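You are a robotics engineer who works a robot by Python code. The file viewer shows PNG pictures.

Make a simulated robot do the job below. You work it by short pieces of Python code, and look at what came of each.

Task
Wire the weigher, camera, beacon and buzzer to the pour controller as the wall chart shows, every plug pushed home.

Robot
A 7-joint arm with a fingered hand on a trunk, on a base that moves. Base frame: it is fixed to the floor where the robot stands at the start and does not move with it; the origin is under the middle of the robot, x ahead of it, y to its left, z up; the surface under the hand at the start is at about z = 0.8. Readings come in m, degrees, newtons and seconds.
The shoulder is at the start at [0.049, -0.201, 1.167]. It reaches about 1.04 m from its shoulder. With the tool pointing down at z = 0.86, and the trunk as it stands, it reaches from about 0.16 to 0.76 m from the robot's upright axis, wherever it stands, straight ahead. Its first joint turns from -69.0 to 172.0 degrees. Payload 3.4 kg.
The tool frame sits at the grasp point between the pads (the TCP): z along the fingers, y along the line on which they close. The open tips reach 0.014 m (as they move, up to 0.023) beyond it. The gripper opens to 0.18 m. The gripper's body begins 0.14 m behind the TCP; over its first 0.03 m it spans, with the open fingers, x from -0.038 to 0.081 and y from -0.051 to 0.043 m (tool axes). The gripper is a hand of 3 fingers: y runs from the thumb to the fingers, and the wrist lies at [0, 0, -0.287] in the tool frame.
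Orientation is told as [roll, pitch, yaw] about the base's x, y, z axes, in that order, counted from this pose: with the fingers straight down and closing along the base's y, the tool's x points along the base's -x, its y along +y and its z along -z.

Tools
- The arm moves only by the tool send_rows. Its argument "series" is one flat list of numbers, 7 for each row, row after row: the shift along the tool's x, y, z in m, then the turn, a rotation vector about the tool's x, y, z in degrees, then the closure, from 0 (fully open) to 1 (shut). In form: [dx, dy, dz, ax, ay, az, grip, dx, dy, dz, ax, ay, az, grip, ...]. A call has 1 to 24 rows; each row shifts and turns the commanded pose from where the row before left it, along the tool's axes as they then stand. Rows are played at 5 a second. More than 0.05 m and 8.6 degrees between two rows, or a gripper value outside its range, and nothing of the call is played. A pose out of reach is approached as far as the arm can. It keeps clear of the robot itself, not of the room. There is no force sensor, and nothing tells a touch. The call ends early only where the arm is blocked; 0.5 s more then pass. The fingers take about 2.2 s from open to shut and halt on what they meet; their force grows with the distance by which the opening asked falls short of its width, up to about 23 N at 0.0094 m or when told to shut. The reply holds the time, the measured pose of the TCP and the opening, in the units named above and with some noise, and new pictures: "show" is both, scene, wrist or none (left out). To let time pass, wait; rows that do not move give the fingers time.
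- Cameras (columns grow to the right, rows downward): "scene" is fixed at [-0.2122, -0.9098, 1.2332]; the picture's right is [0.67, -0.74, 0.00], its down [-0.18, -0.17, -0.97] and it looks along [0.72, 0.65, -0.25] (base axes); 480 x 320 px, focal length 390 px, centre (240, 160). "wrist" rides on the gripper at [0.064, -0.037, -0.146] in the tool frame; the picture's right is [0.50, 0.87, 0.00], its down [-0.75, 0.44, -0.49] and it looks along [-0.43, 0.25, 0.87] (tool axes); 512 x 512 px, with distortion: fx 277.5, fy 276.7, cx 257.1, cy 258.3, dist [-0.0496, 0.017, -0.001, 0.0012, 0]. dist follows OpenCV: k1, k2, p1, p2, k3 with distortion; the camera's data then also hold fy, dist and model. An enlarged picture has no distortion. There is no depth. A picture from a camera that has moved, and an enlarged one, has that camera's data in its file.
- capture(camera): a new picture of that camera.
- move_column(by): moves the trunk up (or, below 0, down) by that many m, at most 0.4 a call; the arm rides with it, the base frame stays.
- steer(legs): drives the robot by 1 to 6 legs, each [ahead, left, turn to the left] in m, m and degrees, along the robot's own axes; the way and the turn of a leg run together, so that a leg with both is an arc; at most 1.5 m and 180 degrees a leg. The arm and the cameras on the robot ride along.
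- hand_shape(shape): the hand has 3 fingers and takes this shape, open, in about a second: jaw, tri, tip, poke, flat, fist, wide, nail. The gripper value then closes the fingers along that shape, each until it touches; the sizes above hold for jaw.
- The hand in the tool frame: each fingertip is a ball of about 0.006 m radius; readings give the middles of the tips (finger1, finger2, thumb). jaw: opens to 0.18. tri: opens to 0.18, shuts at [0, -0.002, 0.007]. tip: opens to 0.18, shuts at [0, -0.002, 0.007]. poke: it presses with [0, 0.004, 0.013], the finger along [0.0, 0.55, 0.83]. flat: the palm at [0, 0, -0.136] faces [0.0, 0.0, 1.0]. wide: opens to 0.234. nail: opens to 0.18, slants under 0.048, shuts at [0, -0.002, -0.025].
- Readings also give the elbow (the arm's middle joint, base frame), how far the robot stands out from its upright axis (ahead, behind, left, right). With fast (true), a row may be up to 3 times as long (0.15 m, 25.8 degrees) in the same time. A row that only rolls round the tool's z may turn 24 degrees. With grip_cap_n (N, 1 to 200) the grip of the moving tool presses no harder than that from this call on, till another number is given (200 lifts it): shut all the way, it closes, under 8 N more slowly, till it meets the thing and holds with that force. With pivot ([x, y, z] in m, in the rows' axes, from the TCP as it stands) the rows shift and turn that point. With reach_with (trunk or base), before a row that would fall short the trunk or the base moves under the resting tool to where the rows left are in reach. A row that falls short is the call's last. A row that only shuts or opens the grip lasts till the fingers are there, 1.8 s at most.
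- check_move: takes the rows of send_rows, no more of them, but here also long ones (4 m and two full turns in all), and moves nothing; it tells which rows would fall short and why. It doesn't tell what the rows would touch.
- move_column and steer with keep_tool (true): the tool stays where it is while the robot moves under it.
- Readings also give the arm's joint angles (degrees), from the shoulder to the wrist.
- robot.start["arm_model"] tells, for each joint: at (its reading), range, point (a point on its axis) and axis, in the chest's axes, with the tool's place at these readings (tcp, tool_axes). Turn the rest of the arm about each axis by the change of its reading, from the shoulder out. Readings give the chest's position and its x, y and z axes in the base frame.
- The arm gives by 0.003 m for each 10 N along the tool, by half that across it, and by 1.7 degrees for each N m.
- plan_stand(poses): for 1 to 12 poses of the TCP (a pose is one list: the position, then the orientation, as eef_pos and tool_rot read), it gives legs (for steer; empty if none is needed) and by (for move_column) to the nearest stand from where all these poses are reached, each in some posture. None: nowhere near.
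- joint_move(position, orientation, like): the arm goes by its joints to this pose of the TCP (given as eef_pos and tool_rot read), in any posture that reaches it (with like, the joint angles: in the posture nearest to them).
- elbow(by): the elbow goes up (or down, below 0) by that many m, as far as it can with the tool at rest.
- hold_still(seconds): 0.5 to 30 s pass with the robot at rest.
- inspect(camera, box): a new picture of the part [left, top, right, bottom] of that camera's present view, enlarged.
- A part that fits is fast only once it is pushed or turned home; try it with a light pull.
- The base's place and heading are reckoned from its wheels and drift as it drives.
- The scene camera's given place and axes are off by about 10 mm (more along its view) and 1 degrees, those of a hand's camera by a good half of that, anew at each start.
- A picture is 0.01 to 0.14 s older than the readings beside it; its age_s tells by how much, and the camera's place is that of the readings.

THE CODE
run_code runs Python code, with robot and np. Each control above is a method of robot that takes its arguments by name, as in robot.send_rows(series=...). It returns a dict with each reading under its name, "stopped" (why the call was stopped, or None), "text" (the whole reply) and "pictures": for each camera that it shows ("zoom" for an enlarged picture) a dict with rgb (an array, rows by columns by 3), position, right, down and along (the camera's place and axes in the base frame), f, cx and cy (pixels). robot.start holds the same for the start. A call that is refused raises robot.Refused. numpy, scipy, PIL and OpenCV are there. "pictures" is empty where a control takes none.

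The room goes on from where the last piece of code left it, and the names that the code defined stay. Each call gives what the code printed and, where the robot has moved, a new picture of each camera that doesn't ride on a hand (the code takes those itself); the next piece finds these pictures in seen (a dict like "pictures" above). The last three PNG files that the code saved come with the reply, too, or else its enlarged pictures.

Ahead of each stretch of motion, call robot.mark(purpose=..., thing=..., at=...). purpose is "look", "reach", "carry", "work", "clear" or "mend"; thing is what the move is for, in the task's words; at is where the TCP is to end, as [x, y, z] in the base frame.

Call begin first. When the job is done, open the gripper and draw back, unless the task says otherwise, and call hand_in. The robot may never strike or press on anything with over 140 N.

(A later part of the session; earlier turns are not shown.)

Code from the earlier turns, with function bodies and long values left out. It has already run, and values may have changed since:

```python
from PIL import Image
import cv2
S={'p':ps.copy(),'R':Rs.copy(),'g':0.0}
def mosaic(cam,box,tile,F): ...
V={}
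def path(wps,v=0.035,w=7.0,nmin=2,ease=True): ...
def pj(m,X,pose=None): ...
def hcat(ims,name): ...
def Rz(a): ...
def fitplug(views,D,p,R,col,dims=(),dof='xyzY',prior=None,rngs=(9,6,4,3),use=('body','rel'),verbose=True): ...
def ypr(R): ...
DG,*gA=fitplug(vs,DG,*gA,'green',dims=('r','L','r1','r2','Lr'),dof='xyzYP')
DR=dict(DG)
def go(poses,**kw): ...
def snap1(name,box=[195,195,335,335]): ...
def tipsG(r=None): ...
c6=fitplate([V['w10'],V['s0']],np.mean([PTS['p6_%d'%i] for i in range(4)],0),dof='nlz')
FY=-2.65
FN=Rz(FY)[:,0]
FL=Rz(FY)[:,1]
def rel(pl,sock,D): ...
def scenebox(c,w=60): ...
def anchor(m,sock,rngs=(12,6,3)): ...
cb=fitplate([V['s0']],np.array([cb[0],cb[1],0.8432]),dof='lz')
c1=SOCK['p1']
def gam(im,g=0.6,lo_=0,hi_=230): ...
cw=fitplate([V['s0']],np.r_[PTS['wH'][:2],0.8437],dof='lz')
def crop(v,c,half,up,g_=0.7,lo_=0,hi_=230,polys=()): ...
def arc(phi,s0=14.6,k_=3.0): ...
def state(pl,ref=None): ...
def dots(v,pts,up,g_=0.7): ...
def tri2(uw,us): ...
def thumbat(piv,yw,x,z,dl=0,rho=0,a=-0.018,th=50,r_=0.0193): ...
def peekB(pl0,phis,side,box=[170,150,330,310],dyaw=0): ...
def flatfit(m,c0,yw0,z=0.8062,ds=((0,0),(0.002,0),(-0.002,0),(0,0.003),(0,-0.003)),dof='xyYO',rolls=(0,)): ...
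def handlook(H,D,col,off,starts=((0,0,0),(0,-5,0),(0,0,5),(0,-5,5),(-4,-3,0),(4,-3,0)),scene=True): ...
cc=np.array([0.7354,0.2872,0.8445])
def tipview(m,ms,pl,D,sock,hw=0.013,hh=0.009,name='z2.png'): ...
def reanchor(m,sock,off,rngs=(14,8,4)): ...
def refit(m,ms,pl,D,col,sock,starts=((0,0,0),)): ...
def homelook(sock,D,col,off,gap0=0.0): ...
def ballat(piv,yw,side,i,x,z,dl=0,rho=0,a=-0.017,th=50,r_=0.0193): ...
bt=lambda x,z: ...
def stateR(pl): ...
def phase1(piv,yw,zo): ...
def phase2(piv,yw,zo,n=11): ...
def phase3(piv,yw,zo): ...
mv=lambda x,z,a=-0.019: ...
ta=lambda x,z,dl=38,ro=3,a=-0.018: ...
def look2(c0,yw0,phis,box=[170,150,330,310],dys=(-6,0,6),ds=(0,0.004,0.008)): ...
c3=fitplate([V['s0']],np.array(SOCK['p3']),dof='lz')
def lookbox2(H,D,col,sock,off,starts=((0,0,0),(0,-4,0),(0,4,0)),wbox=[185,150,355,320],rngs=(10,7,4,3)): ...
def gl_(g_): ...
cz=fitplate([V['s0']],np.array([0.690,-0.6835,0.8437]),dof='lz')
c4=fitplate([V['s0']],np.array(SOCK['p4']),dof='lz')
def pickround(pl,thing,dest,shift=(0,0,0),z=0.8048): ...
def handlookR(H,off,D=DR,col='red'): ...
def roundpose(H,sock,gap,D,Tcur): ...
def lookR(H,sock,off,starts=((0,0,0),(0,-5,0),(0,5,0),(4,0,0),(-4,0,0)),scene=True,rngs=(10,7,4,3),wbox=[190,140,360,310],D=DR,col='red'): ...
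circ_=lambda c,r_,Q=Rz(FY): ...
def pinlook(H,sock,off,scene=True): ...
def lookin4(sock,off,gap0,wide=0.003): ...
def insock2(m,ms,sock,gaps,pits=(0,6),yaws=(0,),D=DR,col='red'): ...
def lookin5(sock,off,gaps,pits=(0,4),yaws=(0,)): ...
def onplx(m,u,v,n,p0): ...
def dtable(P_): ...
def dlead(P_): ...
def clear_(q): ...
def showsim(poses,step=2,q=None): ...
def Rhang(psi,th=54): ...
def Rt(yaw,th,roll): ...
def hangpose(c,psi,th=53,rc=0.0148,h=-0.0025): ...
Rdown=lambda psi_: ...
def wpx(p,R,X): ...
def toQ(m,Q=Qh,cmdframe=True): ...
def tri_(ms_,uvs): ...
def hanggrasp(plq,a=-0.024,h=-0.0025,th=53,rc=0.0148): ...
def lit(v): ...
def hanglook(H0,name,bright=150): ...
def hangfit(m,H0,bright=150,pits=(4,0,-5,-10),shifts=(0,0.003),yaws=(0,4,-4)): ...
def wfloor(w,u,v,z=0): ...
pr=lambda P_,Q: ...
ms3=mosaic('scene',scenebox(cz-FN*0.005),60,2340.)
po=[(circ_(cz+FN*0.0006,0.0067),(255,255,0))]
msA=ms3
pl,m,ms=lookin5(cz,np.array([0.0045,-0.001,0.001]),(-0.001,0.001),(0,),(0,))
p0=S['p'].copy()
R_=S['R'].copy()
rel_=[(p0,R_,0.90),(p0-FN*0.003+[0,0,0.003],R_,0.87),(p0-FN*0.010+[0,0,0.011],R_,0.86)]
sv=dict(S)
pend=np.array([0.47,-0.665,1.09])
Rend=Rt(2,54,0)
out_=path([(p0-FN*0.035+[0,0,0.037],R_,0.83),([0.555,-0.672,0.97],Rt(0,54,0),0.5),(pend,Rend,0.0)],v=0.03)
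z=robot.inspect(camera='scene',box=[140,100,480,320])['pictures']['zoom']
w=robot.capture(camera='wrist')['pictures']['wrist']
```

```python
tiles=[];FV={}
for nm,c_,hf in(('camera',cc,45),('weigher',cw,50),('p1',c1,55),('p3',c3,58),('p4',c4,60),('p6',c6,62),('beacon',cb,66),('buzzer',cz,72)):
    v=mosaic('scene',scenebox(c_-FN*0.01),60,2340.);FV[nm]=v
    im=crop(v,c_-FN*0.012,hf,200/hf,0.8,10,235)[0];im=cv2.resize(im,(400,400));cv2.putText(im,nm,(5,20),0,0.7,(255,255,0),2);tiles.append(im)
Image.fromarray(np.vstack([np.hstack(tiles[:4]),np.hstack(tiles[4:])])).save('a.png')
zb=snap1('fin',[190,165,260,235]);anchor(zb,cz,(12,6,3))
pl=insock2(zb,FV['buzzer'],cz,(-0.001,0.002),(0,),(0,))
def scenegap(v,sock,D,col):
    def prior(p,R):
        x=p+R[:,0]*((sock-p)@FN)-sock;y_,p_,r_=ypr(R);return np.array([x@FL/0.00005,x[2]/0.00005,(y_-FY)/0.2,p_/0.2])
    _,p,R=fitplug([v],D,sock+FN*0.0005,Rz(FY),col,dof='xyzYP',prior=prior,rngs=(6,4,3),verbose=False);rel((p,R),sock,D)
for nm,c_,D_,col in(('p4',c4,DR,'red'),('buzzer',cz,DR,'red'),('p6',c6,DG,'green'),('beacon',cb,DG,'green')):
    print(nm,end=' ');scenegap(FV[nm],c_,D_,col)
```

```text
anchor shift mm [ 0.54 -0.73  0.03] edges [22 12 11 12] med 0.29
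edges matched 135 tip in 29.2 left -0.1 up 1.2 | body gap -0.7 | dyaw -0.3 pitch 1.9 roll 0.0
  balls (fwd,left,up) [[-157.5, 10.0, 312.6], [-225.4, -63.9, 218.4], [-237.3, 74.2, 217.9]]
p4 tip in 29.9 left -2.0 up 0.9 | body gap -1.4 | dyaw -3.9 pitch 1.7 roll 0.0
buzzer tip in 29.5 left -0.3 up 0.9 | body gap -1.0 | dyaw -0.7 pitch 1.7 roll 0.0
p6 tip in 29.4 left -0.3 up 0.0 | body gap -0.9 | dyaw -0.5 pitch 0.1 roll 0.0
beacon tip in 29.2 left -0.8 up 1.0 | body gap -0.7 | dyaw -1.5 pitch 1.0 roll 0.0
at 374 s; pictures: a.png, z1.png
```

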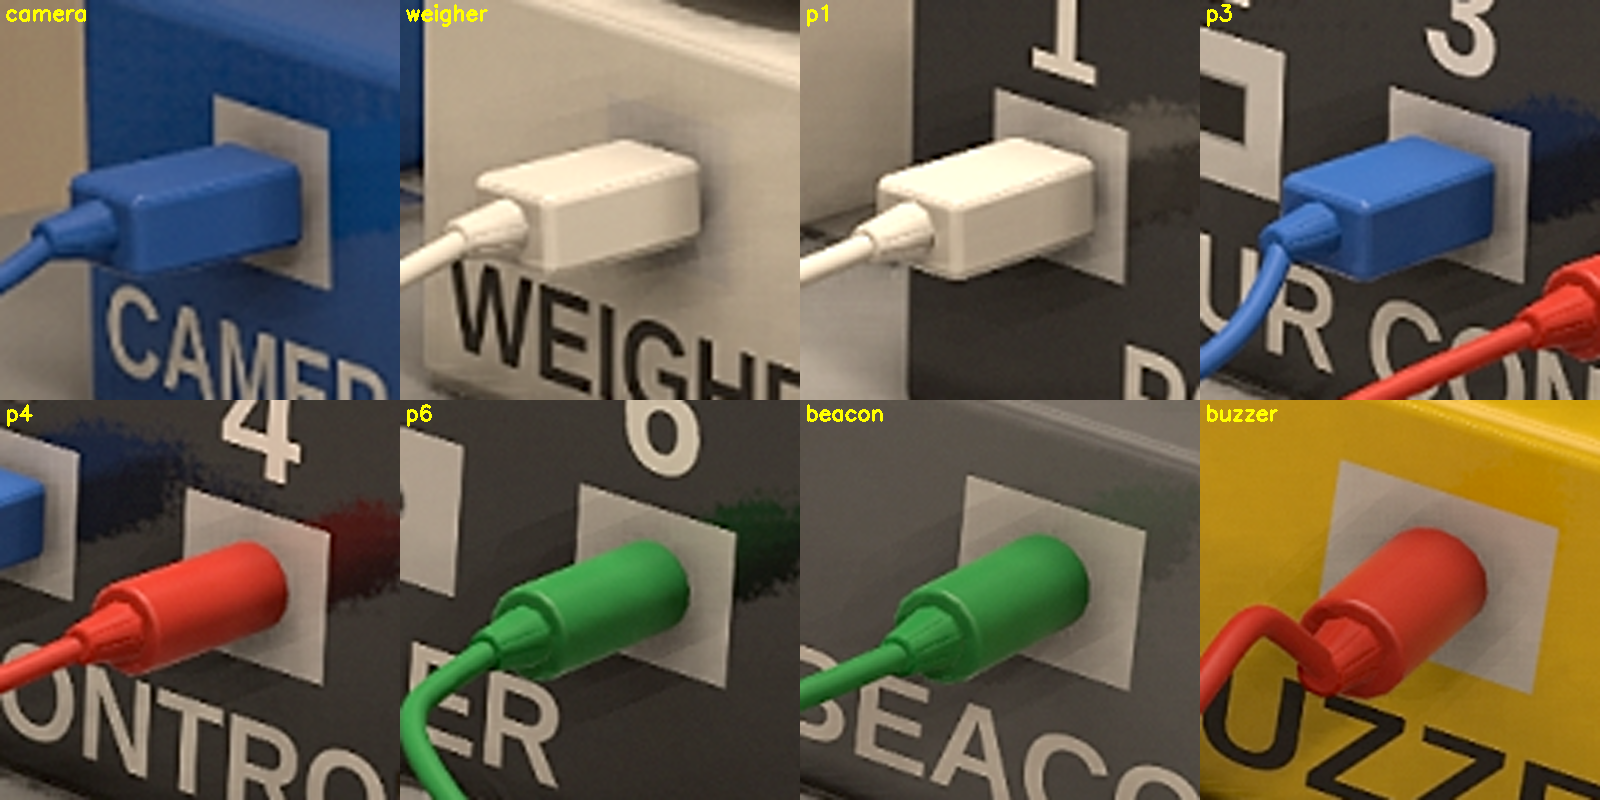

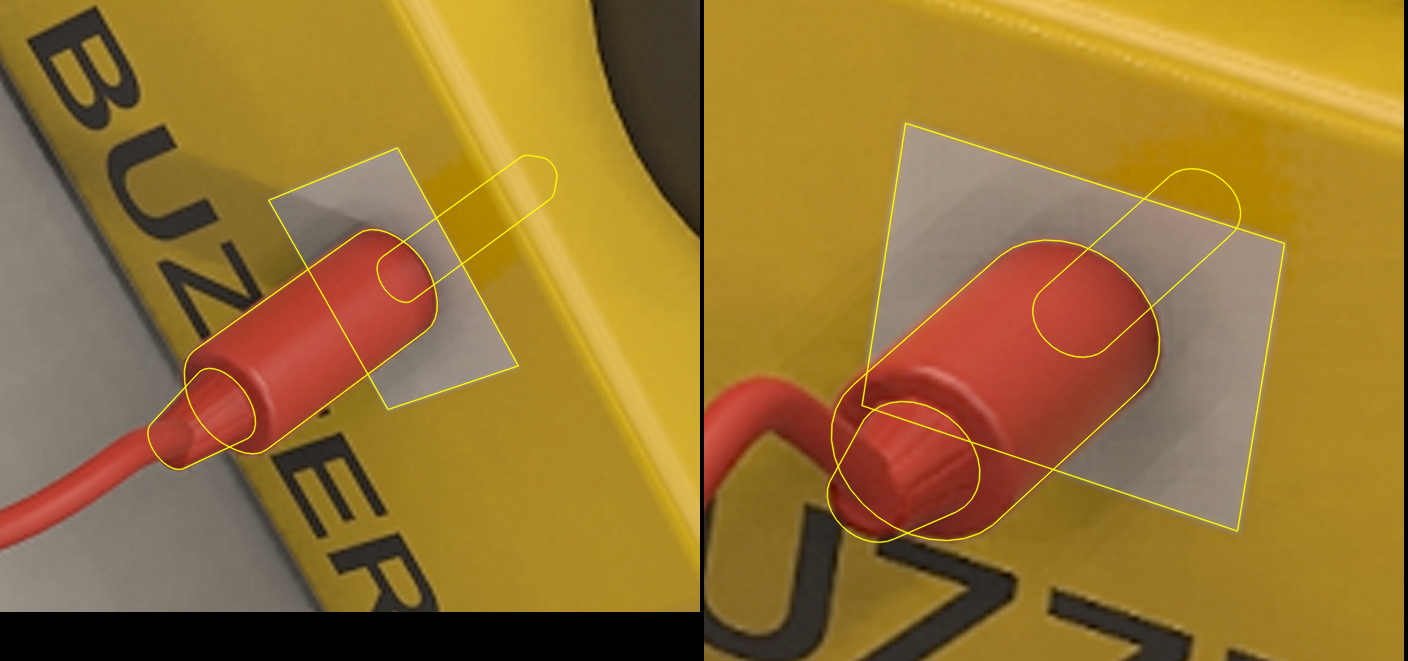

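```python
old=[V[k] for k in V if k.startswith('s') and k[1:].isdigit() and V[k].get('cam')=='scene' and 0<pj(V[k],c4)[0]<V[k]['rgb'].shape[1] and 0<pj(V[k],c4)[1]<V[k]['rgb'].shape[0]][-1]
po4=[(circ_(c4-FN*0.0302,0.0067),(255,255,0)),(circ_(c4+FN*0.0006,0.0067),(255,255,0))]
hcat([crop(v,c4-FN*0.018,60,6,0.7,10,220,po4)[0] for v in (old,FV['p4'])],'z2.png')
```

```text
at 374 s; pictures: z2.png
```

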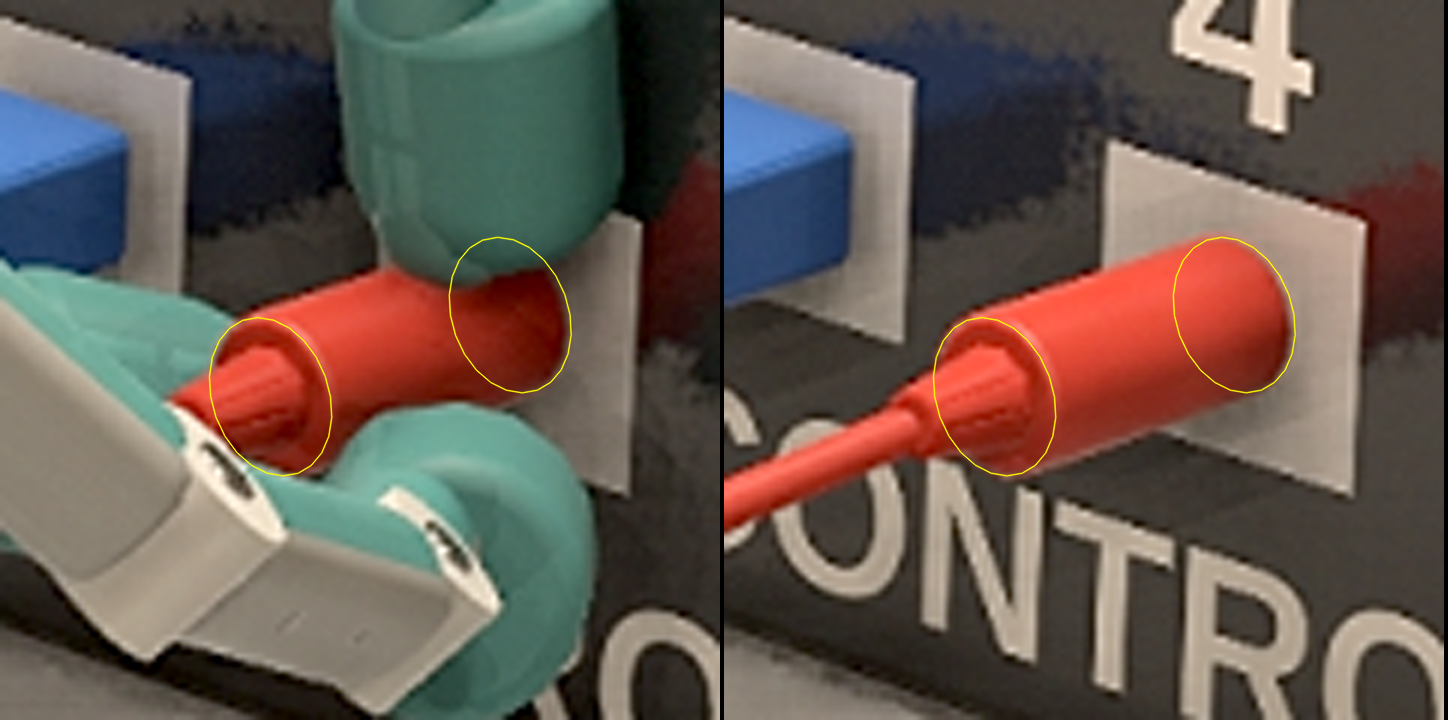

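Request:
hand_in()

```text
Handed in.
```

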